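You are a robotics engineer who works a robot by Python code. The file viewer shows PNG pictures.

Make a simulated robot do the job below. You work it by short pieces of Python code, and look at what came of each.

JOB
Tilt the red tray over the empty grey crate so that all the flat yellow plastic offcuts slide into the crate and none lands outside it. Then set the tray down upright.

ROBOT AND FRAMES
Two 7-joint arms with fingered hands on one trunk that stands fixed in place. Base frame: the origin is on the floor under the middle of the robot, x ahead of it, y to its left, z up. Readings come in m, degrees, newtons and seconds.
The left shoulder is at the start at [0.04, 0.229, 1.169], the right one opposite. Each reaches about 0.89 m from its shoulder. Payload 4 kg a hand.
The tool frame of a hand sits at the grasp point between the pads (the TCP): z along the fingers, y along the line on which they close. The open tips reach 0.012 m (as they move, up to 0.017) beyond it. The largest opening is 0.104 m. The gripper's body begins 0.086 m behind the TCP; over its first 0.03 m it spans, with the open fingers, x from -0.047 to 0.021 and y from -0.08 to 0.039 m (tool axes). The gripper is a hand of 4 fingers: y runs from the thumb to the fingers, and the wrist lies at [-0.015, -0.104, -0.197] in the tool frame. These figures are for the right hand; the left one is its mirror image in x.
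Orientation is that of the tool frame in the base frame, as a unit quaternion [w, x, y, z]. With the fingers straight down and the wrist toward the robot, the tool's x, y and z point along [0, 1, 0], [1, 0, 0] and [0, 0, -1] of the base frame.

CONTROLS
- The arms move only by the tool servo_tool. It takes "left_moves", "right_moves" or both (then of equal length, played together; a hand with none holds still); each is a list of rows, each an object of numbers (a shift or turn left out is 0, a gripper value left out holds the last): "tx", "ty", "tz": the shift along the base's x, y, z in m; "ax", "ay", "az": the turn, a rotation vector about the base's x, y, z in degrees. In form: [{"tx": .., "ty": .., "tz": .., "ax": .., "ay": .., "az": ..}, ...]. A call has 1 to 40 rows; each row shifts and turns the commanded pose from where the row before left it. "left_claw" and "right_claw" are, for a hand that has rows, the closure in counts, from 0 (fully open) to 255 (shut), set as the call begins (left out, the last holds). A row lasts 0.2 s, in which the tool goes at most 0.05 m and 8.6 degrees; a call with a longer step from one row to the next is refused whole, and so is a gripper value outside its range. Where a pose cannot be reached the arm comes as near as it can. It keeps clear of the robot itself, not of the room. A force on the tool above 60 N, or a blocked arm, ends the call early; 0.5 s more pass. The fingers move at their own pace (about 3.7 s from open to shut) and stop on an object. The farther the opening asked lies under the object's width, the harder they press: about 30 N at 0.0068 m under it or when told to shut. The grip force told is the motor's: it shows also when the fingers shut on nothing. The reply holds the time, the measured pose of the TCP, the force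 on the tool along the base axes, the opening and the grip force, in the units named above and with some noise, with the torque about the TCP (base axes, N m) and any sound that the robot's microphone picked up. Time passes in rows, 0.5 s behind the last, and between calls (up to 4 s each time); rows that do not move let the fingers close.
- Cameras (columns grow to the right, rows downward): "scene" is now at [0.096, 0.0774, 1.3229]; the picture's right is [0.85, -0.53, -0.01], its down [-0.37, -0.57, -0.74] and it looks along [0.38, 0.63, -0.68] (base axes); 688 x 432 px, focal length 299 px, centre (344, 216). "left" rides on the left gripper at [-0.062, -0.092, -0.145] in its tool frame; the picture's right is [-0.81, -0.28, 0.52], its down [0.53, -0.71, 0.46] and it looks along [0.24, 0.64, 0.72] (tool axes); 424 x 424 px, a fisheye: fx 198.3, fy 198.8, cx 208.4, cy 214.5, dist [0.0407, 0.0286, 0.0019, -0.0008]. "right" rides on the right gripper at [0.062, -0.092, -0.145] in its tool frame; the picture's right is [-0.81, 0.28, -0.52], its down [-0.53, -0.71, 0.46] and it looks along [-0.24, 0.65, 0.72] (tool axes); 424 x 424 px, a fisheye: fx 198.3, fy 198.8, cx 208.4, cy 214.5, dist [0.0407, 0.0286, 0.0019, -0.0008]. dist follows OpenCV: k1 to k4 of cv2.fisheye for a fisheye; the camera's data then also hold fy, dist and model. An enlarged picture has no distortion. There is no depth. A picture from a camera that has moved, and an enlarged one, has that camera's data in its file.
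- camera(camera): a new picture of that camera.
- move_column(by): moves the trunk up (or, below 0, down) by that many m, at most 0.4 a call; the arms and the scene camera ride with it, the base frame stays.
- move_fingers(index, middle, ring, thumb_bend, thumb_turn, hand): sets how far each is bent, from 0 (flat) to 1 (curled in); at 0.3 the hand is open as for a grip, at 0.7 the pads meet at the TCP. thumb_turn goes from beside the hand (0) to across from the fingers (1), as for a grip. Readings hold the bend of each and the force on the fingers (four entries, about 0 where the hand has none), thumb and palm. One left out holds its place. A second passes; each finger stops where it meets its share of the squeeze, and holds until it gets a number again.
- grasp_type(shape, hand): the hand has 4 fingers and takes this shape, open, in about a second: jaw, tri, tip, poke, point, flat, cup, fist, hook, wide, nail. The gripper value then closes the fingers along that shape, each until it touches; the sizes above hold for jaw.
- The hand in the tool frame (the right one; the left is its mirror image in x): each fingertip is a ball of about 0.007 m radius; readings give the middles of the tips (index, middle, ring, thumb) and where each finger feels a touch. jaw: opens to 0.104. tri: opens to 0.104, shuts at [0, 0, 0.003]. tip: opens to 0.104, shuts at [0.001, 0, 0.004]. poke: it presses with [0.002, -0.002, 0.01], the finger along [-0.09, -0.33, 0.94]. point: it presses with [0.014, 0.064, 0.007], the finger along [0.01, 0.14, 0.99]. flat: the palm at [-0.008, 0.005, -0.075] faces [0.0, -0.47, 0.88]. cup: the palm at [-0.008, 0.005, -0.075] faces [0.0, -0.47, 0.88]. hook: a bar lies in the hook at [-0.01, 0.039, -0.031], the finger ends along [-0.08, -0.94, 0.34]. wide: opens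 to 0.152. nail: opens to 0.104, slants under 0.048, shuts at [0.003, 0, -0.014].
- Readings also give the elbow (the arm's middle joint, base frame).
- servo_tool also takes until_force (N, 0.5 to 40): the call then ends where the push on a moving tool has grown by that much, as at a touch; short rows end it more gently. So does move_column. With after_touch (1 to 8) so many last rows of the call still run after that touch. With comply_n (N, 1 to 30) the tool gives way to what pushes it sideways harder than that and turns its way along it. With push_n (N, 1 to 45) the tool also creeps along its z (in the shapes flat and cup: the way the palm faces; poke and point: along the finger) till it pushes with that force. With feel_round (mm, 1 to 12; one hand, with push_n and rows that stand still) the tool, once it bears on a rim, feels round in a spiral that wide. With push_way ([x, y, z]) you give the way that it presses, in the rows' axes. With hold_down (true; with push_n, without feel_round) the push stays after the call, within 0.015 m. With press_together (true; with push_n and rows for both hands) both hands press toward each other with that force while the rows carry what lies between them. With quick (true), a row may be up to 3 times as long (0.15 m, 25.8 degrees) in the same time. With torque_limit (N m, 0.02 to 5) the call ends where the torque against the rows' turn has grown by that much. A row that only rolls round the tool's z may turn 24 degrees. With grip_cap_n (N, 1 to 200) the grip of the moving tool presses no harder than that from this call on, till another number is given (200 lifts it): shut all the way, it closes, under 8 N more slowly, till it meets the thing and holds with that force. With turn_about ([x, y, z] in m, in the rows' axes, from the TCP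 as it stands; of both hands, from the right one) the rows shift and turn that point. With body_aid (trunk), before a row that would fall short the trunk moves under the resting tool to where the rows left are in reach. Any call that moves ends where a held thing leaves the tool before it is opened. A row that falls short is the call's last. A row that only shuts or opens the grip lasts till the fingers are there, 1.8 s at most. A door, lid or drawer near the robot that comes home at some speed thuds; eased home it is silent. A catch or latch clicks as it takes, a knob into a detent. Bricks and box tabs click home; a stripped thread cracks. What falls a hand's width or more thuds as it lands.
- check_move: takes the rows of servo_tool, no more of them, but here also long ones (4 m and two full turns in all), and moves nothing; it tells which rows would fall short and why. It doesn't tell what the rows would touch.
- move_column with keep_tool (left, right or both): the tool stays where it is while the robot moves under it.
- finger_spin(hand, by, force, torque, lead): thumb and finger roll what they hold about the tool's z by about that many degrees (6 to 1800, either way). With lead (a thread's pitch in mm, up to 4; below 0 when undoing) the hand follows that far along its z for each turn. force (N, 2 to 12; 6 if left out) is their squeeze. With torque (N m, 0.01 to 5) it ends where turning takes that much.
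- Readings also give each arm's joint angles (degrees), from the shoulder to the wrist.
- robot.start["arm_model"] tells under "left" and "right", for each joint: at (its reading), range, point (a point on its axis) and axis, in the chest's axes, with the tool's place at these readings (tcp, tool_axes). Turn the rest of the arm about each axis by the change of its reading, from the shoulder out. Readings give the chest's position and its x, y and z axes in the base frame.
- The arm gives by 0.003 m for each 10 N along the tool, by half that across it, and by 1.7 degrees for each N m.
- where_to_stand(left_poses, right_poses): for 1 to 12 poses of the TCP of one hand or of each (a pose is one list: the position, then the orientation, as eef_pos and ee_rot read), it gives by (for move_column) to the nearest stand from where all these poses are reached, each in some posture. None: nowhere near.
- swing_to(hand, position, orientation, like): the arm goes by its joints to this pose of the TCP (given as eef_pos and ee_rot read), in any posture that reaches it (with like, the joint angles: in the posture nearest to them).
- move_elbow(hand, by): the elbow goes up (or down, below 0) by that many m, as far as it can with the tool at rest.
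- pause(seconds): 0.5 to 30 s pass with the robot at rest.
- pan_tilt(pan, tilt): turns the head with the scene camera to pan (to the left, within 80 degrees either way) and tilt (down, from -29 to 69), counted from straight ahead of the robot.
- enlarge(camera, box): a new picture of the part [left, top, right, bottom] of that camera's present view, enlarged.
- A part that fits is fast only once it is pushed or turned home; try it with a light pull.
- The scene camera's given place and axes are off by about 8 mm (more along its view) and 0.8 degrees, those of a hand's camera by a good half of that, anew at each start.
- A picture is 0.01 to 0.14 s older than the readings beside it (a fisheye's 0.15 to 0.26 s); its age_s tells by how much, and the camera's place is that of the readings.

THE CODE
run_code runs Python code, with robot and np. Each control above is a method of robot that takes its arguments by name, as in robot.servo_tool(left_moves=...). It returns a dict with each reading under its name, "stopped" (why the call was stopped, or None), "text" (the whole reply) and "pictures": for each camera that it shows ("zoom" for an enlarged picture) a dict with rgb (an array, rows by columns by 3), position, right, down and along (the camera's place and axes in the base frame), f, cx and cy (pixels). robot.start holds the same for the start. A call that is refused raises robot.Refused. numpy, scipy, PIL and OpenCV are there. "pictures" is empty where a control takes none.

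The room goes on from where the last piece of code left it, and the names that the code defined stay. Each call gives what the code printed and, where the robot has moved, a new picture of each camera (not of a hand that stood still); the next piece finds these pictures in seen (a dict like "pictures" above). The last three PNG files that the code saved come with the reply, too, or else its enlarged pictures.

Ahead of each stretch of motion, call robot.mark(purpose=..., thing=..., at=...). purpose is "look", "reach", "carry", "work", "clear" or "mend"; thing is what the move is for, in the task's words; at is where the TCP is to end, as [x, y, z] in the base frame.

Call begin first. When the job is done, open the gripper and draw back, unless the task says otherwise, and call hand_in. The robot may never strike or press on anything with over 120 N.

Request:
begin()

```text
The code runs in /workdir/runs/start0.
time: 0.0
left_eef_pos: [0.2922, 0.4484, 1.0916]
left_ee_rot: [-0.002, 0.707, 0.707, 0.001]
left_contact_force: [0.0, -0.5, 1.3]
left_wrist_torque: [-0.02, -0.01, 0.02]
left_grip_width: 0.1034
left_grip_force: 0.1
left_shape: jaw
left_bend: [0.3, 0.3, 0.3, 0.3, 0.97]
left_finger forces: [0.1, 0.0, 0.0, 0.1, 0.0, 0.0]
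left_fingertips: [[-0.0067, 0.058, 0.0027], [0.0117, 0.0592, 0.0039], [0.0277, 0.06, -0.0005], [-0.0003, -0.0589, 0.0021]]
left_joint angles: [-38.4, 63.5, 84.1, 138.0, 90.6, -99.1, 21.7]
left_elbow: [-0.0335, 0.5499, 1.0686]
right_eef_pos: [0.4956, 0.0889, 1.1156]
right_ee_rot: [0.0, 0.708, 0.706, 0.0]
right_contact_force: [-0.7, -0.5, 0.4]
right_wrist_torque: [0.02, 0.0, -0.01]
right_grip_width: 0.1035
right_grip_force: 0.0
right_shape: jaw
right_bend: [0.3, 0.3, 0.3, 0.3, 0.97]
right_finger forces: [0.0, 0.0, 0.0, 0.0, 0.1, 0.0]
right_fingertips: [[0.0058, 0.0574, 0.0033], [-0.0111, 0.0591, 0.0043], [-0.0284, 0.0582, 0.0001], [-0.0002, -0.0601, 0.0024]]
right_joint angles: [111.5, 7.2, -87.1, 99.2, -105.8, 93.3, -88.8]
right_elbow: [0.3617, -0.2437, 1.2957]
trunk travel left (down, up): [-0.375, 0.132]
chest position: [0.0171, 0.0002, 1.1686]
chest axes: [[0.9999, 0.0, -0.0133], [0.0, 1.0, 0.0], [0.0133, 0.0, 0.9999]]
head pan, tilt: [57.9, 42.2]
at 0 s; pictures: scene, right, left
```

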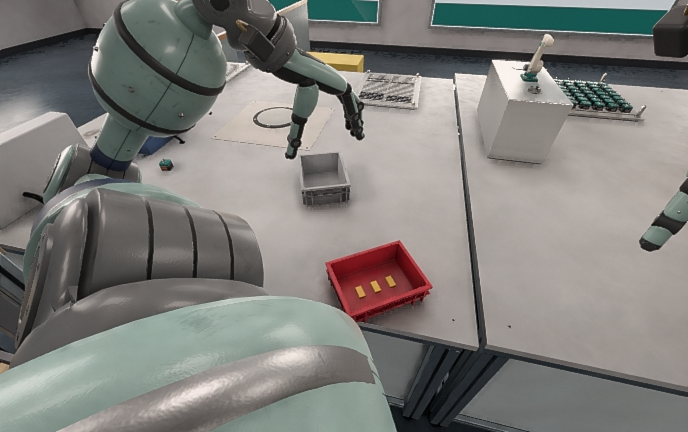

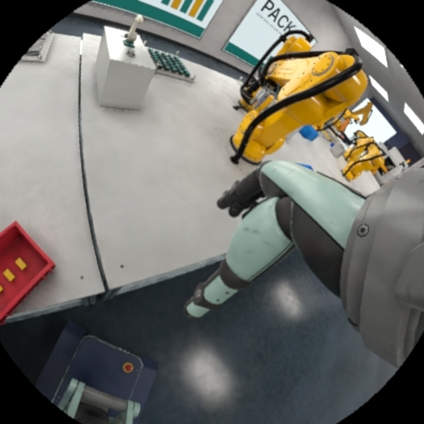

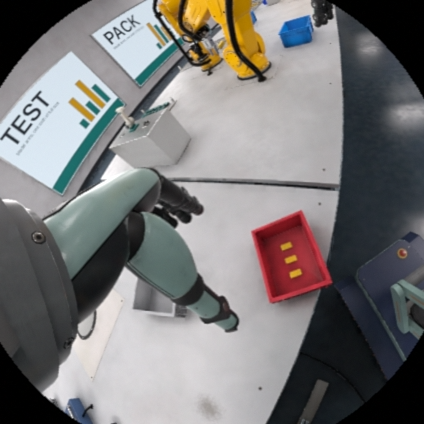

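```python
from PIL import Image
import json
S=robot.start
print(S.keys())
for k,p in S['pictures'].items():
    print(k,{a:(b if a!='rgb' else b.shape) for a,b in p.items()})
print(json.dumps(S['arm_model'],default=str))
z1=robot.enlarge(camera='scene',box=[310,225,450,335])['pictures']['zoom']
z2=robot.enlarge(camera='scene',box=[280,140,370,220])['pictures']['zoom']
z3=robot.enlarge(camera='left',box=[235,195,350,315])['pictures']['zoom']
for z in (z1,z2,z3): print({a:(b if a!='rgb' else b.shape) for a,b in z.items()})
```

```text
dict_keys(['stopped', 'text', 'time', 'left_eef_pos', 'left_ee_rot', 'left_contact_force', 'left_wrist_torque', 'left_grip_width', 'left_grip_force', 'left_shape', 'left_bend', 'left_finger forces', 'left_fingertips', 'left_joint angles', 'left_elbow', 'right_eef_pos', 'right_ee_rot', 'right_contact_force', 'right_wrist_torque', 'right_grip_width', 'right_grip_force', 'right_shape', 'right_bend', 'right_finger forces', 'right_fingertips', 'right_joint angles', 'right_elbow', 'trunk travel left (down, up)', 'chest position', 'chest axes', 'head pan, tilt', 'pictures', 'arm_model'])
scene {'position': array([0.096 , 0.0774, 1.3229]), 'right': array([ 0.8473, -0.531 , -0.0113]), 'down': array([-0.3668, -0.5696, -0.7356]), 'along': array([ 0.3842,  0.6274, -0.6774]), 'f': 298.6, 'cx': 344.0, 'cy': 216.0, 'age_s': 0.027, 'rgb': (432, 688, 3)}
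right {'position': array([0.403 , 0.1523, 1.2623]), 'right': array([ 0.2729, -0.8108,  0.5178]), 'down': array([-0.7136, -0.5315, -0.4564]), 'along': array([ 0.6453, -0.2449, -0.7236]), 'f': 198.3, 'cx': 208.4, 'cy': 214.5, 'fy': 198.8, 'dist': array([ 0.0407,  0.0286,  0.0019, -0.0008]), 'model': 'fisheye', 'age_s': 0.196, 'rgb': (424, 424, 3)}
left {'position': array([0.2005, 0.3849, 1.2346]), 'right': array([-0.2775, -0.8077, -0.5202]), 'down': array([-0.7143,  0.5357, -0.4505]), 'along': array([ 0.6424,  0.2466, -0.7255]), 'f': 198.3, 'cx': 208.4, 'cy': 214.5, 'fy': 198.8, 'dist': array([ 0.0407,  0.0286,  0.0019, -0.0008]), 'model': 'fisheye', 'age_s': 0.201, 'rgb': (424, 424, 3)}
{"left": {"at": [-38.4, 63.47, 84.06, 137.99, 90.6, -99.06, 21.65], "range": [[-66.0, 170.0], [-23.0, 147.0], [-147.0, 147.0], [2.0, 144.0], [-164.0, 164.0], [-115.0, 115.0], [-172.0, 172.0]], "point": [[0.0244, 0.1579, 0.0007], [0.0244, 0.2288, 0.0007], [-0.0038, 0.3213, -0.0359], [-0.0505, 0.5506, -0.1016], [0.0208, 0.5418, -0.0245], [0.154, 0.463, 0.124], [0.1882, 0.4631, 0.0809]], "axis": [[0.0, -1.0, 0.0], [0.7919, 0.0, -0.6107], [0.2728, -0.8947, 0.3537], [0.731, -0.0462, -0.6808], [-0.6213, 0.3674, -0.6921], [-0.2897, -0.9284, -0.2327], [-0.6212, -0.0025, 0.7837]], "slides": [false, false, false, false, false, false, false], "tcp": [0.2633, 0.4486, -0.0707], "tool_axes": [[0.0006, 1.0, 0.0037], [0.9997, -0.0007, 0.0245], [0.0245, 0.0037, -0.9997]]}, "right": {"at": [111.54, 7.17, -87.13, 99.16, -105.81, 93.34, -88.83], "range": [[-66.0, 170.0], [-23.0, 147.0], [-147.0, 147.0], [2.0, 144.0], [-164.0, 164.0], [-115.0, 115.0], [-172.0, 172.0]], "point": [[0.0244, -0.158, 0.0007], [0.0244, -0.229, 0.0007], [0.1193, -0.2419, 0.0396], [0.3436, -0.2418, 0.1333], [0.3665, -0.14, 0.1483], [0.3556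, 0.0741, 0.1553], [0.3898, 0.0741, 0.1123]], "axis": [[0.0, -1.0, 0.0], [0.3795, 0.0, -0.9252], [0.9179, -0.1248, 0.3765], [-0.3848, -0.0498, 0.9216], [-0.051, 0.9982, 0.0326], [-0.7819, -0.0196, -0.6231], [0.6233, -0.001, -0.782]], "slides": [false, false, false, false, false, false, false], "tcp": [0.4653, 0.0889, -0.039], "tool_axes": [[0.0013, 1.0, -0.0003], [0.9996, -0.0013, 0.0271], [0.0271, -0.0003, -0.9996]]}}
{'position': array([0.096 , 0.0774, 1.3229]), 'right': array([ 0.8473, -0.531 , -0.0113]), 'down': array([-0.3668, -0.5696, -0.7356]), 'along': array([ 0.3842,  0.6274, -0.6774]), 'f': 1172.6, 'cx': 202.6, 'cy': -35.3, 'age_s': 0.027, 'rgb': (432, 688, 3)}
{'position': array([0.096 , 0.0774, 1.3229]), 'right': array([ 0.8473, -0.531 , -0.0113]), 'down': array([-0.3668, -0.5696, -0.7356]), 'along': array([ 0.3842,  0.6274, -0.6774]), 'f': 1612.3, 'cx': 446.6, 'cy': 410.4, 'age_s': 0.027, 'rgb': (432, 688, 3)}
{'position': array([0.2005, 0.3849, 1.2346]), 'right': array([-0.2775, -0.8077, -0.5202]), 'down': array([-0.7143,  0.5357, -0.4505]), 'along': array([ 0.6424,  0.2466, -0.7255]), 'f': 548.9, 'cx': -74.5, 'cy': 67.0, 'age_s': 0.201, 'rgb': (424, 424, 3)}
at 0 s; pictures: 002_zoom.png, 003_zoom.png, 004_zoom.png
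```

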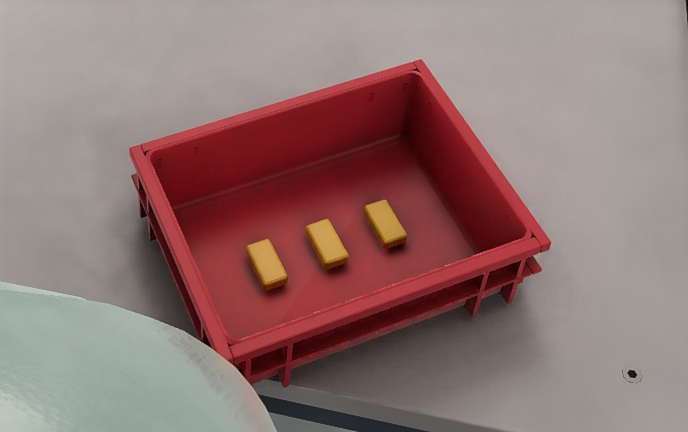

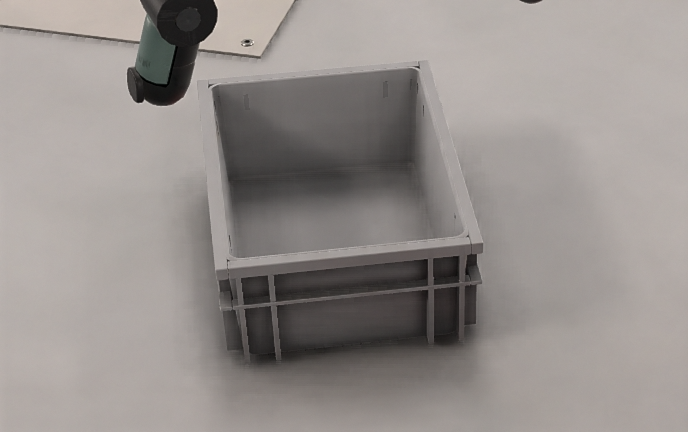

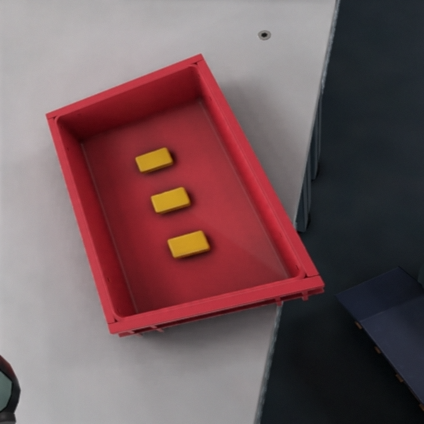

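```python
import cv2
from scipy.spatial.transform import Rotation as Rot
np.set_printoptions(precision=4,suppress=True,linewidth=160)
def ray(p,u,v):
    if p.get('model')=='fisheye':
        K=np.array([[p['f'],0,p['cx']],[0,p['fy'],p['cy']],[0,0,1]])
        x,y=cv2.fisheye.undistortPoints(np.array([[[u,v]]],float),K,np.array(p['dist']))[0,0]
    else:
        x=(u-p['cx'])/p['f'];y=(v-p['cy'])/p['f']
    d=x*np.array(p['right'])+y*np.array(p['down'])+np.array(p['along'])
    return np.array(p['position']),d/np.linalg.norm(d)
def tri(*rs):
    A=np.zeros((3,3));b=np.zeros(3)
    for o,d in rs:
        M=np.eye(3)-np.outer(d,d);A+=M;b+=M@o
    X=np.linalg.solve(A,b)
    return X,[round(float(np.linalg.norm(np.cross(X-o,d))),4) for o,d in rs]
def onz(p,u,v,z):
    o,d=ray(p,u,v);return o+d*(z-o[2])/d[2]
def proj(p,X):
    X=np.atleast_2d(X)-np.array(p['position'])
    c=np.stack([X@np.array(p['right']),X@np.array(p['down']),X@np.array(p['along'])],1)
    if p.get('model')=='fisheye':
        r=np.hypot(c[:,0],c[:,1]);th=np.arctan2(r,c[:,2]);k=p['dist']
        td=th*(1+k[0]*th**2+k[1]*th**4+k[2]*th**6+k[3]*th**8)
        return np.stack([p['cx']+p['f']*td*c[:,0]/r,p['cy']+p['fy']*td*c[:,1]/r],1)
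    return np.stack([p['cx']+p['f']*c[:,0]/c[:,2],p['cy']+p['f']*c[:,1]/c[:,2]],1)
pairs={'A':((130,149),(110,333)),'B':((421,59),(47,114)),'C':((551,243),(202,54)),'D':((226,361),(325,285)),
'o1':((267,261),(187,243)),'o2':((326,240),(169,199)),'o3':((385,221),(153,159)),'screw':((632,374),(264,35)),'floorB':((404,135),(79,142))}
for k,(a,b) in pairs.items(): print(k,tri(ray(z1,*a),ray(z3,*b)))
z4=robot.enlarge(camera='left',box=[120,260,200,340])['pictures']['zoom']
z5=robot.enlarge(camera='right',box=[0,205,135,340])['pictures']['zoom']
z6=robot.enlarge(camera='scene',box=[130,40,480,260])['pictures']['zoom']
```

```text
A (array([0.2889, 0.4841, 0.7591]), [0.0022, 0.0022])
B (array([0.4852, 0.4463, 0.7578]), [0.0024, 0.0024])
C (array([0.458 , 0.2994, 0.7549]), [0.0021, 0.0021])
D (array([0.2616, 0.3363, 0.7593]), [0.0031, 0.0031])
o1 (array([0.3343, 0.4002, 0.7095]), [0.0017, 0.0017])
o2 (array([0.3735, 0.393 , 0.7095]), [0.0015, 0.0015])
o3 (array([0.4136, 0.3854, 0.7075]), [0.0016, 0.0016])
screw (array([0.4742, 0.2345, 0.6936]), [0.0015, 0.0015])
floorB (array([0.4729, 0.4387, 0.6962]), [0.0025, 0.0025])
at 0 s; pictures: 005_zoom.png, 006_zoom.png, 007_zoom.png
```

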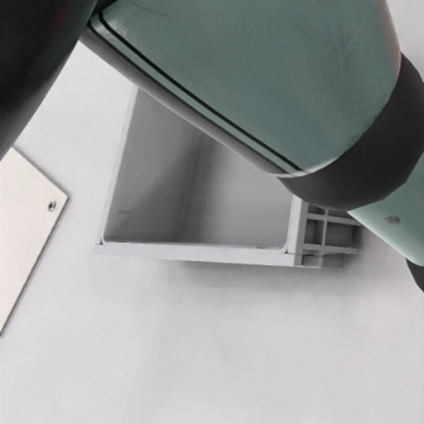

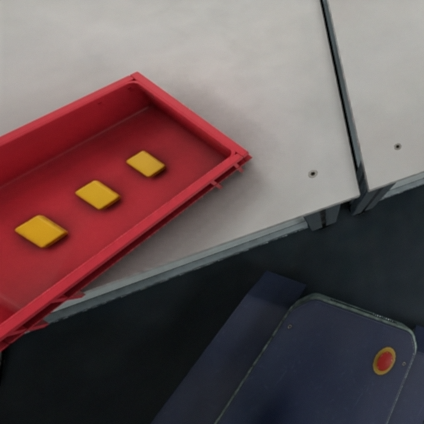

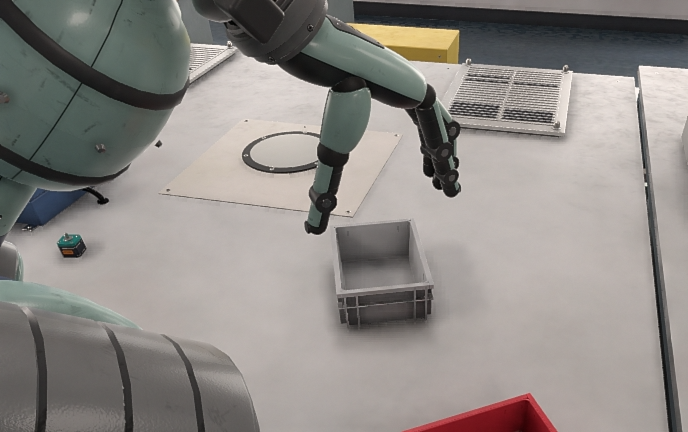

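```python
print('B',tri(ray(z1,421,59),ray(z3,47,114),ray(z5,138,71)))
print('C',tri(ray(z1,551,243),ray(z3,202,54),ray(z5,248,151)))
print('screw',tri(ray(z1,632,374),ray(z3,264,35),ray(z5,313,174)))
print('o3',tri(ray(z1,385,221),ray(z3,153,159),ray(z5,145,162)))
print('crate far left',tri(ray(z2,198,81),ray(z4,95,253)))
print('crate near left',tri(ray(z2,216,269),ray(z4,295,266)))
print('grommet',tri(ray(z2,247,43),ray(z4,52,206)))
for z in (0.76,0.77,0.78):
    P=np.array([onz(z2,*a,z) for a in [(198,81),(428,60),(483,243),(216,269)]])
    print(z,P,np.linalg.norm(P-np.roll(P,1,0),axis=1))
for a in [(248,361),(463,340)]: print(onz(z2,*a,0.695))
sc=S['pictures']['scene']
for a in [(365,323),(478,346),(686,388),(484,346),(456,80),(488,157),(541,163),(166,168),(311,150)]: print(a,onz(sc,*a,0.695))
for a in [(335,5),(300,210),(258,420)]: print(a,onz(z3,*a,0.695))
```

```text
B (array([0.4964, 0.45  , 0.7413]), [0.0063, 0.0038, 0.005])
C (array([0.4665, 0.2987, 0.7425]), [0.0053, 0.0039, 0.0046])
screw (array([0.4814, 0.2313, 0.682 ]), [0.0059, 0.0027, 0.0061])
o3 (array([0.4213, 0.3867, 0.6925]), [0.0055, 0.0033, 0.0048])
crate far left (array([0.4253, 0.9143, 0.7908]), [0.0034, 0.0034])
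crate near left (array([0.3515, 0.7383, 0.7873]), [0.0032, 0.0032])
grommet (array([0.5296, 1.0695, 0.7099]), [0.0037, 0.0037])
0.76 [[0.448  0.962  0.76  ]
 [0.5901 0.9013 0.76  ]
 [0.5092 0.7089 0.76  ]
 [0.3678 0.7711 0.76  ]] [0.2071 0.1545 0.2087 0.1545]
0.77 [[0.4417 0.9463 0.77  ]
 [0.5813 0.8867 0.77  ]
 [0.5019 0.6977 0.77  ]
 [0.363  0.7588 0.77  ]] [0.2034 0.1518 0.205  0.1517]
0.78 [[0.4355 0.9306 0.78  ]
 [0.5725 0.872  0.78  ]
 [0.4946 0.6865 0.78  ]
 [0.3582 0.7464 0.78  ]] [0.1997 0.1491 0.2013 0.149 ]
[0.3757 0.7599 0.695 ]
[0.4938 0.7067 0.695 ]
(365, 323) [0.3042 0.3347 0.695 ]
(478, 346) [0.4747 0.1658 0.695 ]
(686, 388) [ 0.7404 -0.0967  0.695 ]
(484, 346) [0.4853 0.1591 0.695 ]
(456, 80) [1.6704 1.3232 0.695 ]
(488, 157) [1.1068 0.6426 0.695 ]
(541, 163) [1.2382 0.5058 0.695 ]
(166, 168) [0.0256 1.2544 0.695 ]
(311, 150) [0.5504 1.0702 0.695 ]
(335, 5) [0.4625 0.1734 0.695 ]
(300, 210) [0.3208 0.3106 0.695 ]
(258, 420) [0.2066 0.4262 0.695 ]
at 0 s; pictures: none, as the robot has not moved
```

```python
z7=robot.enlarge(camera='scene',box=[345,270,445,330])['pictures']['zoom']
z8=robot.enlarge(camera='scene',box=[230,20,400,170])['pictures']['zoom']
z9=robot.enlarge(camera='left',box=[100,150,280,340])['pictures']['zoom']
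def q2R(q): return Rot.from_quat([q[1],q[2],q[3],q[0]])
def R2q(R):
    q=R.as_quat();return [float(q[3]),float(q[0]),float(q[1]),float(q[2])]
AM=S['arm_model']['left']
CH=np.array(S['chest position']);CA=np.array(S['chest axes']).T
def fk(q,ch=CH):
    R=np.eye(3);t=np.zeros(3);pts=[]
    for i in range(7):
        p=np.array(AM['point'][i]);a=np.array(AM['axis'][i]);a=a/np.linalg.norm(a)
        pts.append(R@p+t)
        Ri=Rot.from_rotvec(a*np.radians(q[i]-AM['at'][i])).as_matrix()
        t=R@(p-Ri@p)+t;R=R@Ri
    tcp=R@np.array(AM['tcp'])+t
    return ch+CA@tcp, CA@R@np.array(AM['tool_axes']).T, np.array([ch+CA@p for p in pts])
print(fk(AM['at']))
print(q2R(S['left_ee_rot']).as_matrix())
```

```text
(array([0.2794, 0.4488, 1.0944]), array([[ 0.0006,  0.9999,  0.0112],
       [ 1.    , -0.0007,  0.0037],
       [ 0.0037,  0.0112, -0.9999]]), array([[ 0.0415,  0.1581,  1.169 ],
       [ 0.0415,  0.229 ,  1.169 ],
       [ 0.0128,  0.3215,  1.1328],
       [-0.0347,  0.5508,  1.0677],
       [ 0.0376,  0.542 ,  1.1438],
       [ 0.1727,  0.4632,  1.2905],
       [ 0.2064,  0.4633,  1.247 ]]))
[[ 0.      1.     -0.0014]
 [ 1.      0.      0.0042]
 [ 0.0042 -0.0014 -1.    ]]
at 0 s; pictures: 008_zoom.png, 009_zoom.png, 010_zoom.png
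```

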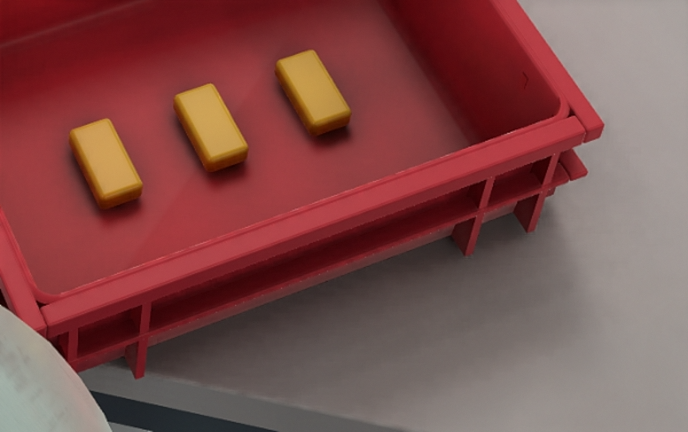

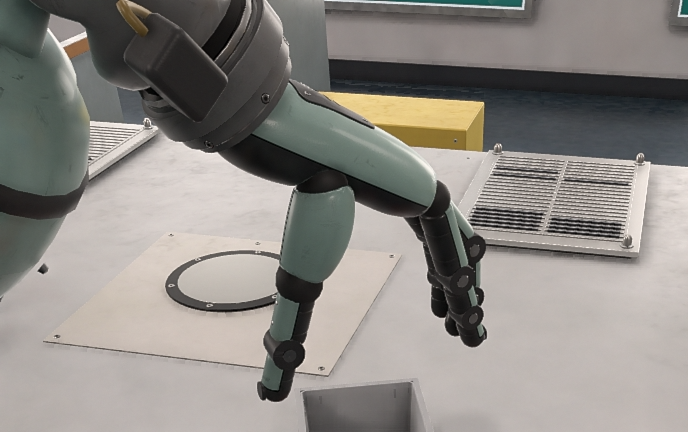

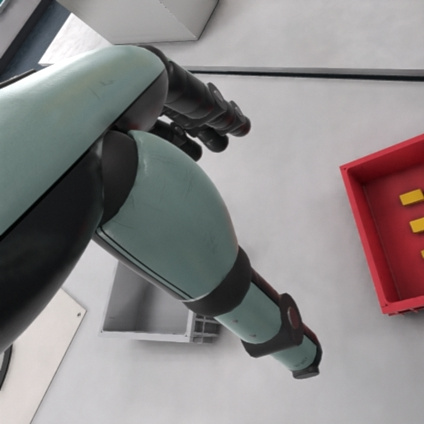

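```python
RL=q2R(S['left_ee_rot']);PL=np.array(S['left_eef_pos'])
tips=PL+RL.apply(np.array(S['left_fingertips']))
print(proj(z8,tips));print(proj(z9,tips))
RR=q2R(S['right_ee_rot']);PR=np.array(S['right_eef_pos'])
tipsR=PR+RR.apply(np.array(S['right_fingertips']))
print(proj(sc,tipsR),proj(S['pictures']['left'],tipsR))
from scipy.optimize import least_squares
RNG=np.array(AM['range'])
def ik(P,R,q0,ch=CH,w=0.0003):
    q0=np.clip(np.array(q0,float),RNG[:,0]+1,RNG[:,1]-1)
    def f(q):
        p,r,_=fk(q,ch)
        return np.r_[(p-P)*10,Rot.from_matrix(r@R.as_matrix().T).as_rotvec()*3,w*(q-q0)]
    s=least_squares(f,q0,bounds=(RNG[:,0],RNG[:,1]))
    return s.x,np.linalg.norm(s.fun[:6])
def Rtray(yaw,tilt=0):
    # tray frame: x along long axis (towards lip), y away from robot, z up ; yaw = heading of y
    return Rot.from_euler('z',yaw-90,degrees=True)*Rot.from_euler('y',tilt,degrees=True)
R0=Rot.from_matrix(np.array([[-1,0,0],[0,1,0],[0,0,-1.]]).T)
def Rgrip(pre,lean):
    return Rot.from_euler('y',-pre,degrees=True)*Rot.from_euler('x',lean,degrees=True)*R0
print(Rgrip(35,12).as_matrix())
TC=np.array([0.3734,0.3915,0.757])
g=np.array([0,-0.068,-0.025])
for pre,lean in [(30,0),(30,12),(40,12)]:
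  for dz in (0,-0.1):
    ch=CH+[0,0,dz]
    q=AM['at']
    P=TC+Rtray(79.3).apply(g);R=Rtray(79.3)*Rgrip(pre,lean)
    rv=(R*RL.inv()).as_rotvec()
    for s in np.linspace(0.1,1,10):
        q,e=ik(PL+(P-PL)*s,Rot.from_rotvec(rv*s)*RL,q,ch)
    print(pre,lean,dz,'grasp',q.round(0),round(e,3),fk(q,ch)[2][[3,5]].round(2).tolist())
    for tilt in (0,30,60,90,120,140):
        Rt=Rtray(55,tilt);lip=np.array([0.465,0.809,0.82+0.06*max(0,np.cos(np.radians(tilt)))])
        P=lip+Rt.apply(g-[0.1,0,0]);R=Rt*Rgrip(pre,lean)
        q,e=ik(P,R,q,ch)
        print('   ',tilt,P,q.round(0),round(e,3),fk(q,ch)[2][[3,5]].round(2).tolist())
```

```text
[[471.0899 336.5152]
 [454.8588 324.9175]
 [441.0875 306.7836]
 [276.4624 390.1709]]
[[238.9621 116.3758]
 [215.2777 132.6504]
 [190.0305 142.5108]
 [298.3666 331.4389]]
[[689.3519 195.5991]
 [709.0932 204.1204]
 [734.0319 210.5211]
 [647.142  240.7623]] [[317.0514  22.9627]
 [322.9594  20.2382]
 [329.1858  14.9828]
 [372.1891  26.2543]]
[[-0.8192 -0.1193  0.561 ]
 [-0.      0.9781  0.2079]
 [-0.5736  0.1703 -0.8013]]
30 0 0 grasp [-66. 101.  14. 139.  10. -72. 172.] 1.043 [[0.12, 0.57, 1.17], [0.22, 0.34, 0.97]]
    0 [0.3441 0.8107 0.855 ] [-25.  60.  47.  61.  82. -51.  10.] 0.001 [[-0.0, 0.54, 1.02], [0.19, 0.79, 1.02]]
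    30 [0.3448 0.8101 0.9003] [-33.  70.  45.  76.  53. -63.  31.] 0.0 [[0.01, 0.56, 1.08], [0.27, 0.73, 1.1]]
    60 [0.3673 0.7944 0.9241] [-47.  92.  33.  78.  46. -72.  47.] 0.0 [[0.08, 0.57, 1.17], [0.38, 0.66, 1.1]]
    90 [0.4055 0.7676 0.92  ] [-66. 126.  12.  68.  64. -74.  58.] 0.001 [[0.24, 0.5, 1.23], [0.48, 0.59, 1.03]]
    120 [0.4492 0.737  0.9191] [-66. 140.  -0.  76.  65. -83.  56.] 0.785 [[0.29, 0.45, 1.25], [0.49, 0.52, 1.01]]
    140 [0.4756 0.7186 0.9034] [-66. 142.  -0.  82.  57. -91.  48.] 1.401 [[0.3, 0.44, 1.25], [0.48, 0.49, 0.99]]
30 0 -0.1 grasp [-66. 108.  26. 144.  23. -84. 172.] 0.556 [[0.16, 0.55, 1.09], [0.25, 0.3, 0.93]]
    0 [0.3441 0.8107 0.855 ] [-34.  66.  60.  68.  80. -60.  18.] 0.001 [[-0.01, 0.55, 0.96], [0.19, 0.79, 1.02]]
    30 [0.3448 0.8101 0.9003] [-41.  76.  62.  77.  57. -74.  28.] 0.0 [[0.01, 0.57, 1.01], [0.27, 0.73, 1.1]]
    60 [0.3673 0.7944 0.9241] [-48.  90.  54.  79.  44. -85.  34.] 0.0 [[0.07, 0.57, 1.07], [0.38, 0.66, 1.1]]
    90 [0.4055 0.7676 0.92  ] [-64. 110.  46.  73.  40. -94.  38.] 0.0 [[0.18, 0.55, 1.11], [0.48, 0.59, 1.03]]
    120 [0.4492 0.737  0.9191] [-66. 143.   0.  66.  68. -86.  45.] 0.221 [[0.31, 0.44, 1.15], [0.53, 0.53, 0.95]]
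    140 [0.4756 0.7186 0.9034] [-66. 144.  -0.  75.  58. -95.  40.] 0.774 [[0.31, 0.43, 1.15], [0.51, 0.5, 0.92]]
30 12 0 grasp [-66. 103.  15. 141.  11. -82. 172.] 1.384 [[0.13, 0.56, 1.18], [0.22, 0.33, 0.98]]
    0 [0.3441 0.8107 0.855 ] [-66.  72.  43.  67. -46.  12. 172.] 0.185 [[-0.03, 0.56, 1.11], [0.18, 0.77, 0.98]]
    30 [0.3448 0.8101 0.9003] [-66.  84.  44.  52. -64.  26. 172.] 1.001 [[0.04, 0.57, 1.14], [0.23, 0.81, 1.05]]
    60 [0.3673 0.7944 0.9241] [-54. 147. -43.  89.  38. -18. 138.] 0.001 [[0.28, 0.43, 1.32], [0.34, 0.64, 1.08]]
    90 [0.4055 0.7676 0.92  ] [-64. 147. -22.  80.  70. -49.  85.] 0.0 [[0.31, 0.43, 1.27], [0.44, 0.57, 1.02]]
    120 [0.4492 0.737  0.9191] [-66. 138.  -0.  81.  53. -81.  60.] 0.554 [[0.29, 0.46, 1.25], [0.47, 0.51, 0.99]]
    140 [0.4756 0.7186 0.9034] [-66. 140.  -0.  86.  47. -88.  49.] 1.133 [[0.29, 0.45, 1.25], [0.46, 0.49, 0.98]]
30 12 -0.1 grasp [-66. 111.  28. 144.  26. -93. 172.] 0.899 [[0.18, 0.55, 1.1], [0.26, 0.29, 0.93]]
    0 [0.3441 0.8107 0.855 ] [-49.  61.  64.  80.  75. -42.  31.] 0.001 [[-0.06, 0.54, 0.97], [0.18, 0.75, 1.0]]
    30 [0.3448 0.8101 0.9003] [-55.  70.  70.  88.  50. -62.  38.] 0.0 [[-0.03, 0.56, 1.01], [0.25, 0.7, 1.07]]
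    60 [0.3673 0.7944 0.9241] [-61.  83.  66.  91.  33. -79.  38.] 0.0 [[0.04, 0.57, 1.05], [0.34, 0.64, 1.08]]
    90 [0.4055 0.7676 0.92  ] [-66. 101.  53.  86.  26. -92.  38.] 0.0 [[0.13, 0.56, 1.09], [0.44, 0.57, 1.02]]
    120 [0.4492 0.737  0.9191] [-66. 131.  15.  73.  44. -91.  44.] 0.001 [[0.27, 0.48, 1.14], [0.51, 0.52, 0.93]]
    140 [0.4756 0.7186 0.9034] [-66. 143.   0.  79.  49. -91.  42.] 0.476 [[0.3, 0.44, 1.15], [0.49, 0.49, 0.91]]
40 12 0 grasp [-16.  38. -35. 125. -40. -95. 142.] 0.0 [[-0.01, 0.43, 0.89], [0.21, 0.21, 0.85]]
    0 [0.3441 0.8107 0.855 ] [-63.  69.  44.  68. -35.  14. 166.] 0.001 [[-0.04, 0.56, 1.1], [0.16, 0.76, 0.98]]
    30 [0.3448 0.8101 0.9003] [-66.  78.  49.  58. -61.  23. 172.] 0.805 [[0.0, 0.57, 1.13], [0.2, 0.8, 1.04]]
    60 [0.3673 0.7944 0.9241] [-51. 145. -47.  89.   8. -15. 172.] 0.0 [[0.26, 0.44, 1.32], [0.32, 0.65, 1.09]]
    90 [0.4055 0.7676 0.92  ] [-59. 147. -27.  83.  68. -41.  93.] 0.001 [[0.3, 0.43, 1.29], [0.42, 0.58, 1.04]]
    120 [0.4492 0.737  0.9191] [-66. 138.  -0.  78.  57. -76.  65.] 0.351 [[0.29, 0.46, 1.25], [0.48, 0.52, 1.0]]
    140 [0.4756 0.7186 0.9034] [-66. 141.  -0.  84.  52. -84.  55.] 0.948 [[0.3, 0.45, 1.25], [0.47, 0.49, 0.99]]
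40 12 -0.1 grasp [-66.  99.  22. 144.   7. -88. 172.] 1.057 [[0.11, 0.57, 1.07], [0.23, 0.32, 0.91]]
    0 [0.3441 0.8107 0.855 ] [-33.  55.  63.  77.  78. -48.  23.] 0.001 [[-0.04, 0.53, 0.92], [0.16, 0.76, 0.98]]
    30 [0.3448 0.8101 0.9003] [-41.  65.  66.  86.  53. -62.  33.] 0.0 [[-0.03, 0.55, 0.97], [0.23, 0.72, 1.07]]
    60 [0.3673 0.7944 0.9241] [-48.  79.  60.  91.  37. -77.  37.] 0.0 [[0.02, 0.57, 1.03], [0.32, 0.65, 1.09]]
    90 [0.4055 0.7676 0.92  ] [-59.  97.  51.  87.  29. -88.  41.] 0.0 [[0.11, 0.57, 1.09], [0.42, 0.58, 1.04]]
    120 [0.4492 0.737  0.9191] [-66. 122.  30.  76.  36. -94.  41.] 0.0 [[0.23, 0.51, 1.12], [0.5, 0.52, 0.96]]
    140 [0.4756 0.7186 0.9034] [-66. 144.   0.  76.  55. -87.  47.] 0.312 [[0.31, 0.43, 1.15], [0.51, 0.5, 0.92]]
at 0 s; pictures: none, as the robot has not moved
```

```python
rng=np.random.default_rng(0)
def margin(q): return np.min(np.minimum(q-RNG[:,0],RNG[:,1]-q))
MID=RNG.mean(1);HALF=(RNG[:,1]-RNG[:,0])/2
def ikc(P,R,q0,ch=CH):
    q0=np.clip(np.array(q0,float),RNG[:,0]+1,RNG[:,1]-1)
    def f(q):
        p,r,_=fk(q,ch)
        return np.r_[(p-P)*10,Rot.from_matrix(r@R.as_matrix().T).as_rotvec()*3,0.03*((q-MID)/HALF)**3]
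    s=least_squares(f,q0,bounds=(RNG[:,0],RNG[:,1]),max_nfev=40)
    return s.x,np.linalg.norm(s.fun[:6])
import time
t0=time.time()
qn=[0,30,0,100,0,-60,90]
for name,pre,lean,sg,yw in [('near,right',35,10,1,50),('near,left',-30,10,-1,60)]:
    P=TC+Rtray(79.3).apply(g);R=Rtray(79.3)*Rgrip(pre,lean)
    for q0 in ([-16,38,-35,125,-40,-95,142],[-16,38,-35,125,140,95,-38]):
        q,e=ikc(P,R,q0)
        print(name,'grasp',q.round(0),round(e,3),fk(q)[2][[3,5]].round(2).tolist())
        for tilt in (0,45,90,120,140):
            Rt=Rtray(yw,sg*tilt);lip=np.array([0.465,0.809,0.82+0.06*max(0,np.cos(np.radians(tilt)))])
            P1=lip+Rt.apply(g-[sg*0.1,0,0]);R1=Rt*Rgrip(pre,lean)
            q,e=ikc(P1,R1,q)
            print('   ',tilt,P1,q.round(0),round(e,3),fk(q)[2][[3,5]].round(2).tolist())
print(time.time()-t0)
```

```text
near,right grasp [-27.   9.  -9. 126. -47. -74. 111.] 0.0 [[-0.09, 0.28, 0.85], [0.22, 0.21, 0.87]]
    0 [0.3447 0.8212 0.855 ] [-13.  51.  55.  60.  75. -53.  -2.] 0.001 [[0.02, 0.51, 0.97], [0.17, 0.79, 0.99]]
    45 [0.3536 0.8137 0.9155] [ -8.  55.  44.  84.  27. -70.  13.] 0.0 [[0.04, 0.52, 0.99], [0.28, 0.7, 1.09]]
    90 [0.4021 0.773  0.92  ] [ 13.  51.   9.  84. -16. -84.   8.] 0.001 [[0.12, 0.5, 0.97], [0.42, 0.58, 1.03]]
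    120 [0.443  0.7387 0.9191] [ 25.  34.   5.  69. -56. -78.  -7.] 0.0 [[0.19, 0.42, 0.92], [0.49, 0.52, 0.95]]
    140 [0.4677 0.718  0.9034] [ 30.  24.  11.  52. -87. -70.  -5.] 0.0 [[0.23, 0.37, 0.91], [0.51, 0.5, 0.87]]
near,right grasp [-27.   9.  -9. 126. 133.  74. -68.] 0.0 [[-0.08, 0.28, 0.85], [0.22, 0.21, 0.87]]
    0 [0.3447 0.8212 0.855 ] [-23.  56.  50.  60.  87. -45.  -0.] 0.001 [[-0.01, 0.53, 1.0], [0.17, 0.79, 0.99]]
    45 [0.3536 0.8137 0.9155] [ -8.  55.  44.  84.  27. -70.  13.] 0.0 [[0.04, 0.52, 0.99], [0.28, 0.7, 1.09]]
    90 [0.4021 0.773  0.92  ] [ 13.  51.   9.  84. -16. -84.   8.] 0.001 [[0.12, 0.5, 0.97], [0.42, 0.58, 1.03]]
    120 [0.443  0.7387 0.9191] [ 25.  34.   6.  69. -57. -78.  -7.] 0.0 [[0.19, 0.42, 0.92], [0.49, 0.52, 0.95]]
    140 [0.4677 0.718  0.9034] [ 30.  24.  11.  52. -88. -70.  -5.] 0.0 [[0.23, 0.37, 0.91], [0.51, 0.5, 0.87]]
near,left grasp [   4.  -12.    2.  102.  -69. -107.   44.] 0.0 [[0.1, 0.16, 0.84], [0.41, 0.18, 0.89]]
    0 [0.5176 0.7001 0.855 ] [ 43.  15.  38.  65. -52. -67.   5.] 0.0 [[0.28, 0.34, 0.95], [0.51, 0.54, 1.02]]
    45 [0.5075 0.7059 0.9155] [ 41.  19.  53.  85. -11. -75.   2.] 0.0 [[0.26, 0.36, 0.94], [0.39, 0.62, 1.08]]
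    90 [0.4527 0.7376 0.92  ] [ 11.  31.  61.  81.  52. -60.  22.] 0.001 [[0.11, 0.43, 0.9], [0.25, 0.7, 0.99]]
    120 [0.4064 0.7643 0.9191] [  8.  31.  70.  66.  87. -56.   9.] 0.0 [[0.09, 0.43, 0.89], [0.19, 0.73, 0.9]]
    140 [0.3786 0.7804 0.9034] [ 15.  32.  81.  47.  99. -66.  -1.] 0.0 [[0.12, 0.44, 0.9], [0.17, 0.74, 0.83]]
near,left grasp [   4.  -12.    2.  102.  111.  107. -136.] 0.0 [[0.1, 0.16, 0.84], [0.41, 0.18, 0.89]]
    0 [0.5176 0.7001 0.855 ] [  38.   24.   24.   65.  141.   75. -167.] 0.001 [[0.25, 0.38, 0.94], [0.51, 0.54, 1.02]]
    45 [0.5075 0.7059 0.9155] [  41.   18.   50.   84.  164.   75. -172.] 0.238 [[0.27, 0.36, 0.94], [0.41, 0.6, 1.09]]
    90 [0.4527 0.7376 0.92  ] [  63.   18.   80.   83.  164.   79. -172.] 1.291 [[0.33, 0.37, 1.03], [0.32, 0.68, 1.09]]
    120 [0.4064 0.7643 0.9191] [  75.   41.  107.   62.  164.   87. -172.] 1.7 [[0.27, 0.48, 1.1], [0.22, 0.78, 1.03]]
    140 [0.3786 0.7804 0.9034] [  54.   61.  147.   26.  164.   82. -172.] 1.635 [[0.15, 0.54, 1.06], [0.17, 0.83, 0.93]]
1.2069180011749268
at 0 s; pictures: none, as the robot has not moved
```

```python
def rows_from(poses):
    out=[]
    for (p0,r0),(p1,r1) in zip(poses[:-1],poses[1:]):
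        d=np.array(p1)-np.array(p0);a=(r1*r0.inv()).as_rotvec(degrees=True)
        out.append(dict(tx=float(d[0]),ty=float(d[1]),tz=float(d[2]),ax=float(a[0]),ay=float(a[1]),az=float(a[2])))
    return out
def seg(a,b,n,ease=False):
    rv=(b[1]*a[1].inv()).as_rotvec();out=[]
    for s in np.linspace(0,1,n+1)[1:]:
        if ease: s=0.5*s+0.5*(3*s*s-2*s**3)
        out.append((a[0]+(b[0]-a[0])*s,Rot.from_rotvec(rv*s)*a[1]))
    return out
for pre,lean,yw in [(35,10,50),(35,15,45)]:
    Pg=TC+Rtray(79.3).apply(g);Rg=Rtray(79.3)*Rgrip(pre,lean)
    path=[(PL,RL)]+seg((PL,RL),(Pg+[0,0,0.09],Rg),14)
    path+=seg(path[-1],(Pg,Rg),2);path+=seg(path[-1],(Pg+[0,0.02,0.13],Rg),2)
    for i,tilt in enumerate((0,20,40,60,80,100,120,130,140)):
        Rt=Rtray(yw,tilt);lip=np.array([0.455,0.813,0.82+0.06*max(0,np.cos(np.radians(tilt)))])
        pp=(lip+Rt.apply(g-[0.1,0,0]),Rt*Rgrip(pre,lean))
        path+=seg(path[-1],pp,6 if i==0 else 1)
    r=robot.check_move(left_moves=rows_from(path))
    print(len(path)-1,r)
```

```text
32 {'stopped': None, 'text': 'left hand would fall short: row 2, 3, 4, 5, 6, 7, 8, 9, 10, 11, 12, 13, 14, 15, 16, 17, 18, 19, 20, 30, 31, 32 (row 2: joint 4 at its end (1 is at the shoulder); short by 0.006 m and 2.0 degrees; another posture of the arm reaches the last pose; with body_aid the robot looks for a place from which the rows are in reach)\nleft fingertips at the last pose, as now bent (base frame): [[0.498, 0.764, 0.894], [0.501, 0.762, 0.911], [0.508, 0.757, 0.926], [0.41, 0.686, 0.905]]', 'left hand would fall short': 'row 2, 3, 4, 5, 6, 7, 8, 9, 10, 11, 12, 13, 14, 15, 16, 17, 18, 19, 20, 30, 31, 32 (row 2: joint 4 at its end (1 is at the shoulder); short by 0.006 m and 2.0 degrees; another posture of the arm reaches the last pose; with body_aid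 the robot looks for a place from which the rows are in reach)', 'left fingertips at the last pose, as now bent (base frame)': [[0.498, 0.764, 0.894], [0.501, 0.762, 0.911], [0.508, 0.757, 0.926], [0.41, 0.686, 0.905]], 'pictures': {}}
32 {'stopped': None, 'text': 'left hand would fall short: row 2, 3, 4, 5, 6, 7, 8, 9, 10, 11, 12, 13, 14, 15, 16, 17, 18, 19, 20, 30, 31, 32 (row 2: joint 4 at its end (1 is at the shoulder); short by 0.009 m and 2.0 degrees; another posture of the arm reaches the last pose; with body_aid the robot looks for a place from which the rows are in reach)\nleft fingertips at the last pose, as now bent (base frame): [[0.496, 0.756, 0.893], [0.499, 0.754, 0.91], [0.505, 0.748, 0.925], [0.397, 0.694, 0.906]]', 'left hand would fall short': 'row 2, 3, 4, 5, 6, 7, 8, 9, 10, 11, 12, 13, 14, 15, 16, 17, 18, 19, 20, 30, 31, 32 (row 2: joint 4 at its end (1 is at the shoulder); short by 0.009 m and 2.0 degrees; another posture of the arm reaches the last pose; with body_aid the robot looks for a place from which the rows are in reach)', 'left fingertips at the last pose, as now bent (base frame)': [[0.496, 0.756, 0.893], [0.499, 0.754, 0.91], [0.505, 0.748, 0.925], [0.397, 0.694, 0.906]], 'pictures': {}}
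at 0 s; pictures: scene
```

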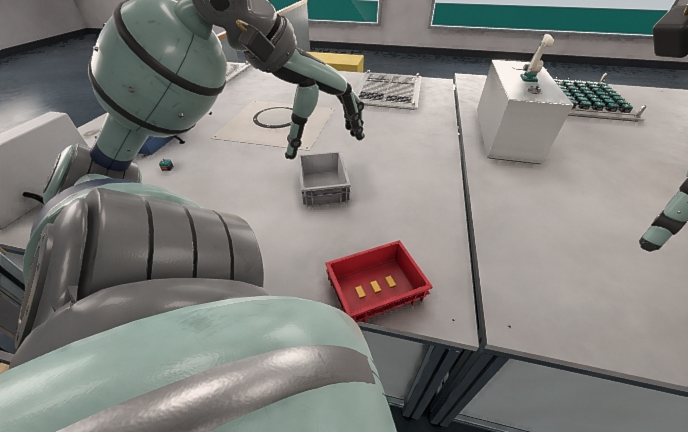

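```python
def chk(path):
    r=robot.check_move(left_moves=rows_from(path))
    return r['text'].split('\nleft fingertips')[0]
def pour_path(g,half,pre,lean,yw,tilts,c=(0.455,0.813),sg=1):
    out=[]
    for tilt in tilts:
        Rt=Rtray(yw,sg*tilt);lip=np.array([c[0],c[1],0.82+0.06*max(0,np.cos(np.radians(tilt)))])
        out.append((lip+Rt.apply(g-[sg*half,0,0]),Rt*Rgrip(pre,lean)))
    return out
def approach(a,b,n,pw=2.0,bulge=(0,0,0)):
    rv=(b[1]*a[1].inv()).as_rotvec();out=[]
    for s in np.linspace(0,1,n+1)[1:]:
        sp=1-(1-s)**pw
        out.append((a[0]+(b[0]-a[0])*sp+np.array(bulge)*4*s*(1-s),Rot.from_rotvec(rv*s)*a[1]))
    return out
for pre,lean,yw,bul in [(35,10,50,(0.06,0.06,0)),(30,5,45,(0.1,0.05,0)),(35,10,40,(0.05,0.12,0))]:
    Pg=TC+Rtray(79.3).apply(g);Rg=Rtray(79.3)*Rgrip(pre,lean)
    path=[(PL,RL)]+approach((PL,RL),(Pg+[0,0,0.08],Rg),14,2,bul)
    path+=seg(path[-1],(Pg,Rg),2);path+=seg(path[-1],(Pg+[0,0.08,0.13],Rg),2)
    pp=pour_path(g,0.1,pre,lean,yw,(0,20,40,60,80,100,120,130,140))
    path+=seg(path[-1],pp[0],6)+pp[1:]
    print('long',pre,lean,yw,chk(path))
g3=np.array([0,-0.093,-0.025])
for pre,lean,yw in [(35,10,40),(35,10,20),(35,10,55)]:
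    Pg=TC+Rtray(-10.7).apply(g3);Rg=Rtray(-10.7)*Rgrip(pre,lean)
    path=[(PL,RL)]+approach((PL,RL),(Pg+[0,0,0.08],Rg),14,1)
    path+=seg(path[-1],(Pg,Rg),2);path+=seg(path[-1],(Pg+[0,0.02,0.13],Rg),2)
    pp=pour_path(g3,0.075,pre,lean,yw,(0,20,40,60,80,100,120,130,140))
    path+=seg(path[-1],pp[0],6)+pp[1:]
    print('short',pre,lean,yw,chk(path))
```

```text
long 35 10 50 left hand would fall short: row 18, 30, 31, 32 (row 18: joint 4 at its end (1 is at the shoulder); short by 0.01 m and 0.0 degrees; another posture of the arm reaches the last pose; with body_aid the robot looks for a place from which the rows are in reach)
long 30 5 45 left hand would fall short: row 18, 30, 31, 32 (row 18: joint 4 at its end (1 is at the shoulder); short by 0.019 m and 0.0 degrees; another posture of the arm reaches the last pose; with body_aid the robot looks for a place from which the rows are in reach)
long 35 10 40 left hand would fall short: row 18, 30, 31, 32 (row 18: joint 4 at its end (1 is at the shoulder); short by 0.01 m and 0.0 degrees; another posture of the arm reaches the last pose; with body_aid the robot looks for a place from which the rows are in reach)
short 35 10 40 every row is in reach
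short 35 10 20 left hand would fall short: row 23, 24, 25 (row 23: the arm is stretched; short by 0.003 m and 0.0 degrees; another posture of the arm reaches the last pose; with body_aid the robot looks for a place from which the rows are in reach)
short 35 10 55 every row is in reach
at 0 s; pictures: scene
```

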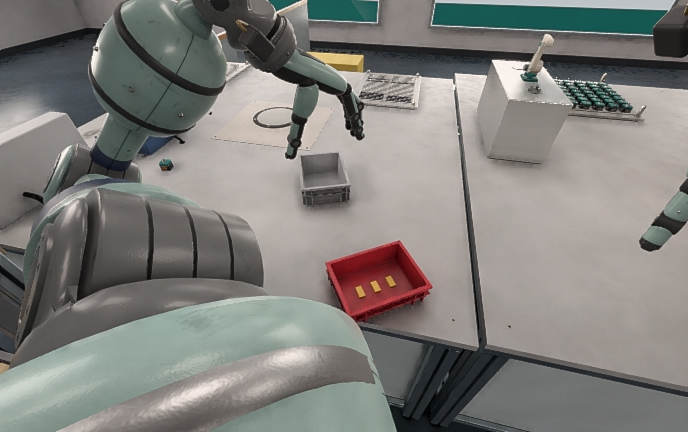

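```python
PRE,LEAN=30,11
g3=np.array([0.008,-0.093,-0.027])
Pg=TC+Rtray(-10.7).apply(g3);Rg=Rtray(-10.7)*Rgrip(PRE,LEAN)
ap=[(PL,RL)]+seg((PL,RL),(Pg+[0,0,0.085],Rg),11,True)
ok=[]
for yw in (50,58,66):
    path=ap+seg(ap[-1],(Pg,Rg),2);path+=seg(path[-1],(Pg+[0,0.02,0.13],Rg),2)
    pp=pour_path(g3,0.075,PRE,LEAN,yw,(30,60,80,100,120,130,140,148))
    path+=seg(path[-1],pp[0],8)+pp[1:]
    t=chk(path);ok.append('every row' in t);print(yw,t)
def cur(r): return (np.array(r['left_eef_pos']),q2R(r['left_ee_rot']))
def show(r):
    print('stopped:',r['stopped']);print('\n'.join(l for l in r['text'].split('\n') if not l.startswith('right_')))
if any(ok):
    robot.mark(purpose='reach',thing='red tray',at=[float(v) for v in Pg])
    r=robot.servo_tool(left_moves=rows_from(ap),left_claw=120)
    show(r);print(ap[-1][0],R2q(Rg))
```

```text
50 every row is in reach
58 every row is in reach
66 left hand would fall short: row 29, 30 (row 29: the arm is stretched; short by 0.003 m and 3.0 degrees; the last pose is in reach with the trunk moved by -0.05 m; with body_aid the robot looks for a place from which the rows are in reach)
stopped: None
time: 3.5
left_eef_pos: [0.2783, 0.3994, 0.8162]
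left_ee_rot: [0.232, 0.726, 0.632, -0.14]
left_contact_force: [0.2, 0.4, 0.4]
left_wrist_torque: [0.0, -0.01, -0.02]
left_grip_width: 0.0536
left_grip_force: 0.0
left_shape: jaw
left_bend: [0.49, 0.49, 0.49, 0.5, 1.0]
left_finger forces: [0.1, 0.0, 0.0, 0.1, 0.0, 0.1]
left_fingertips: [[-0.0068, 0.0343, 0.0039], [0.0107, 0.035, 0.0035], [0.0274, 0.0344, 0.0], [-0.0005, -0.0351, 0.0028]]
left_joint angles: [-40.9, 25.7, 46.5, 121.6, 90.9, -68.3, -22.1]
left_elbow: [-0.1441, 0.3997, 0.9267]
left joints allow a turn about the tool's z of: [170.0, -160.0]
trunk travel left (down, up): [-0.375, 0.132]
chest position: [0.0169, 0.0001, 1.1687]
chest axes: [[0.9999, 0.0, -0.0132], [0.0, 1.0, 0.0], [0.0132, 0.0, 0.9999]]
head pan, tilt: [57.9, 42.2]
[0.2805 0.4009 0.815 ] [0.23567361498619627, 0.7244680462095141, 0.6326160675930479, -0.13928714313897]
at 3 s; pictures: scene, left
```

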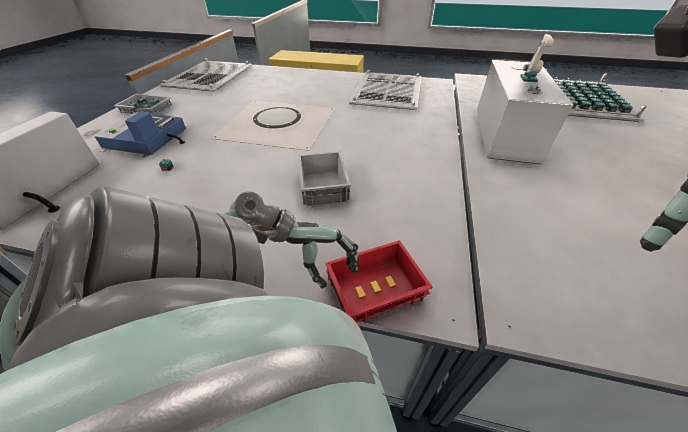

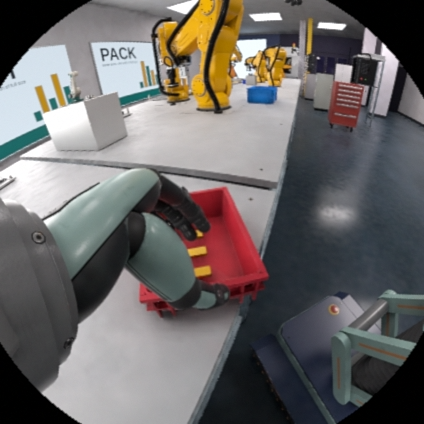

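```python
y1=robot.enlarge(camera='left',box=[130,175,280,325])['pictures']['zoom']
y2=robot.enlarge(camera='scene',box=[280,210,450,330])['pictures']['zoom']
COR=np.array([[0.2889,0.4841,0.7591],[0.4852,0.4463,0.7578],[0.458,0.2994,0.7549],[0.2616,0.3363,0.7593]])
print(proj(y1,COR),y1['position'])
P,R=cur(r);tips=P+R.apply(np.array(r['left_fingertips']))
print(tips,proj(y2,tips),proj(y1,tips))
Image.fromarray(y1['rgb']).resize((848,848),Image.LANCZOS).save('a.png')
Image.fromarray(y2['rgb']).save('b.png')
```

```text
[[ 32.5864 338.9654]
 [ 67.8118  71.313 ]
 [266.504   41.1579]
 [376.8698 264.9528]] [0.1665 0.4286 0.9561]
[[0.3113 0.3884 0.8217]
 [0.3147 0.4035 0.8135]
 [0.3165 0.4196 0.8081]
 [0.244  0.4008 0.8084]] [[308.2588 217.6096]
 [298.8283 206.1069]
 [286.6062 192.291 ]
 [196.7447 268.8888]] [[215.5473 127.2278]
 [181.0494 147.2282]
 [145.4217 165.1795]
 [254.9464 295.5368]]
at 3 s; pictures: a.png, b.png
```

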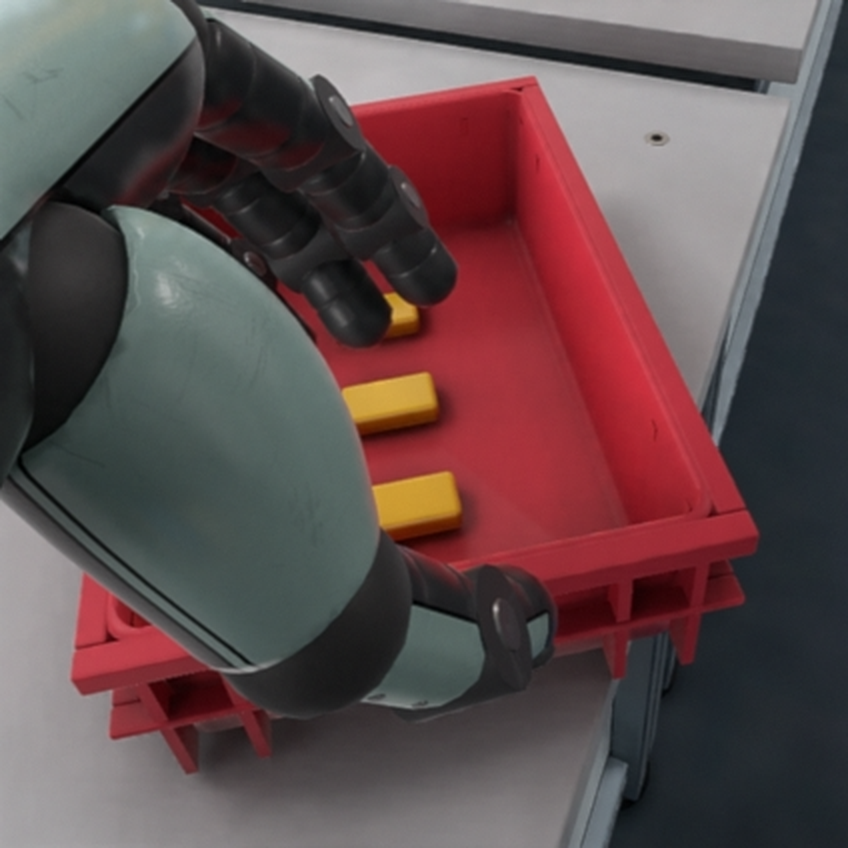

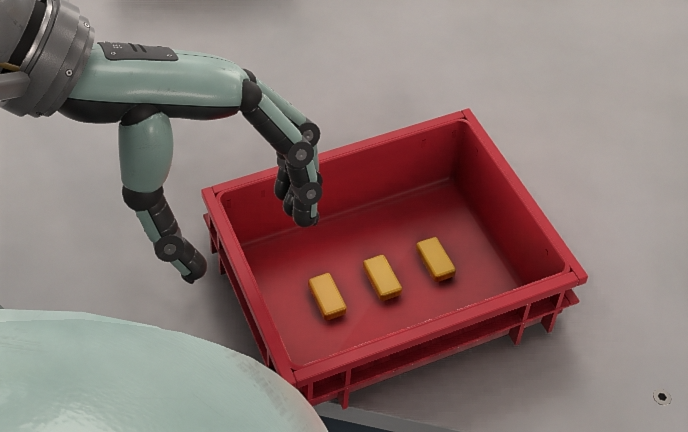

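```python
A_,e=tri(ray(z1,130,149),ray(z3,110,333),ray(y1,35.5,340));print(A_,e)
C_,e=tri(ray(z1,551,243),ray(z3,202,54),ray(y1,268,38));print(C_,e)
D_,e=tri(ray(z1,226,361),ray(z3,325,285),ray(y1,379,267));print(D_,e)
print(tri(ray(z1,632,374),ray(z3,264,35),ray(y1,328,69)))
n=np.array([np.cos(np.radians(-10.7)),np.sin(np.radians(-10.7)),0])
def onplane(p,u,v,X,n):
    o,d=ray(p,u,v);return o+d*((X-o)@n)/(d@n)
for a in [(35.5,340),(40,347),(55,369),(94,386),(379,267),(376,277),(372,301),(344,332),(309,339)]: print(a,onplane(y1,*a,A_,n))
```

```text
[0.2888 0.4838 0.7587] [0.0023, 0.0021, 0.0008]
[0.4566 0.299  0.7577] [0.002, 0.0025, 0.0006]
[0.2612 0.3362 0.7591] [0.0034, 0.0028, 0.0008]
(array([0.4725, 0.2344, 0.6973]), [0.0014, 0.0021, 0.0009])
(35.5, 340) [0.2887 0.4833 0.7579]
(40, 347) [0.2887 0.4835 0.7515]
(55, 369) [0.2887 0.4836 0.7296]
(94, 386) [0.2866 0.4725 0.7042]
(379, 267) [0.2608 0.3357 0.7584]
(376, 277) [0.2608 0.336  0.7505]
(372, 301) [0.2607 0.3354 0.7291]
(344, 332) [0.2629 0.3471 0.7029]
(309, 339) [0.2664 0.3654 0.7037]
at 3 s; pictures: none, as the robot has not moved
```

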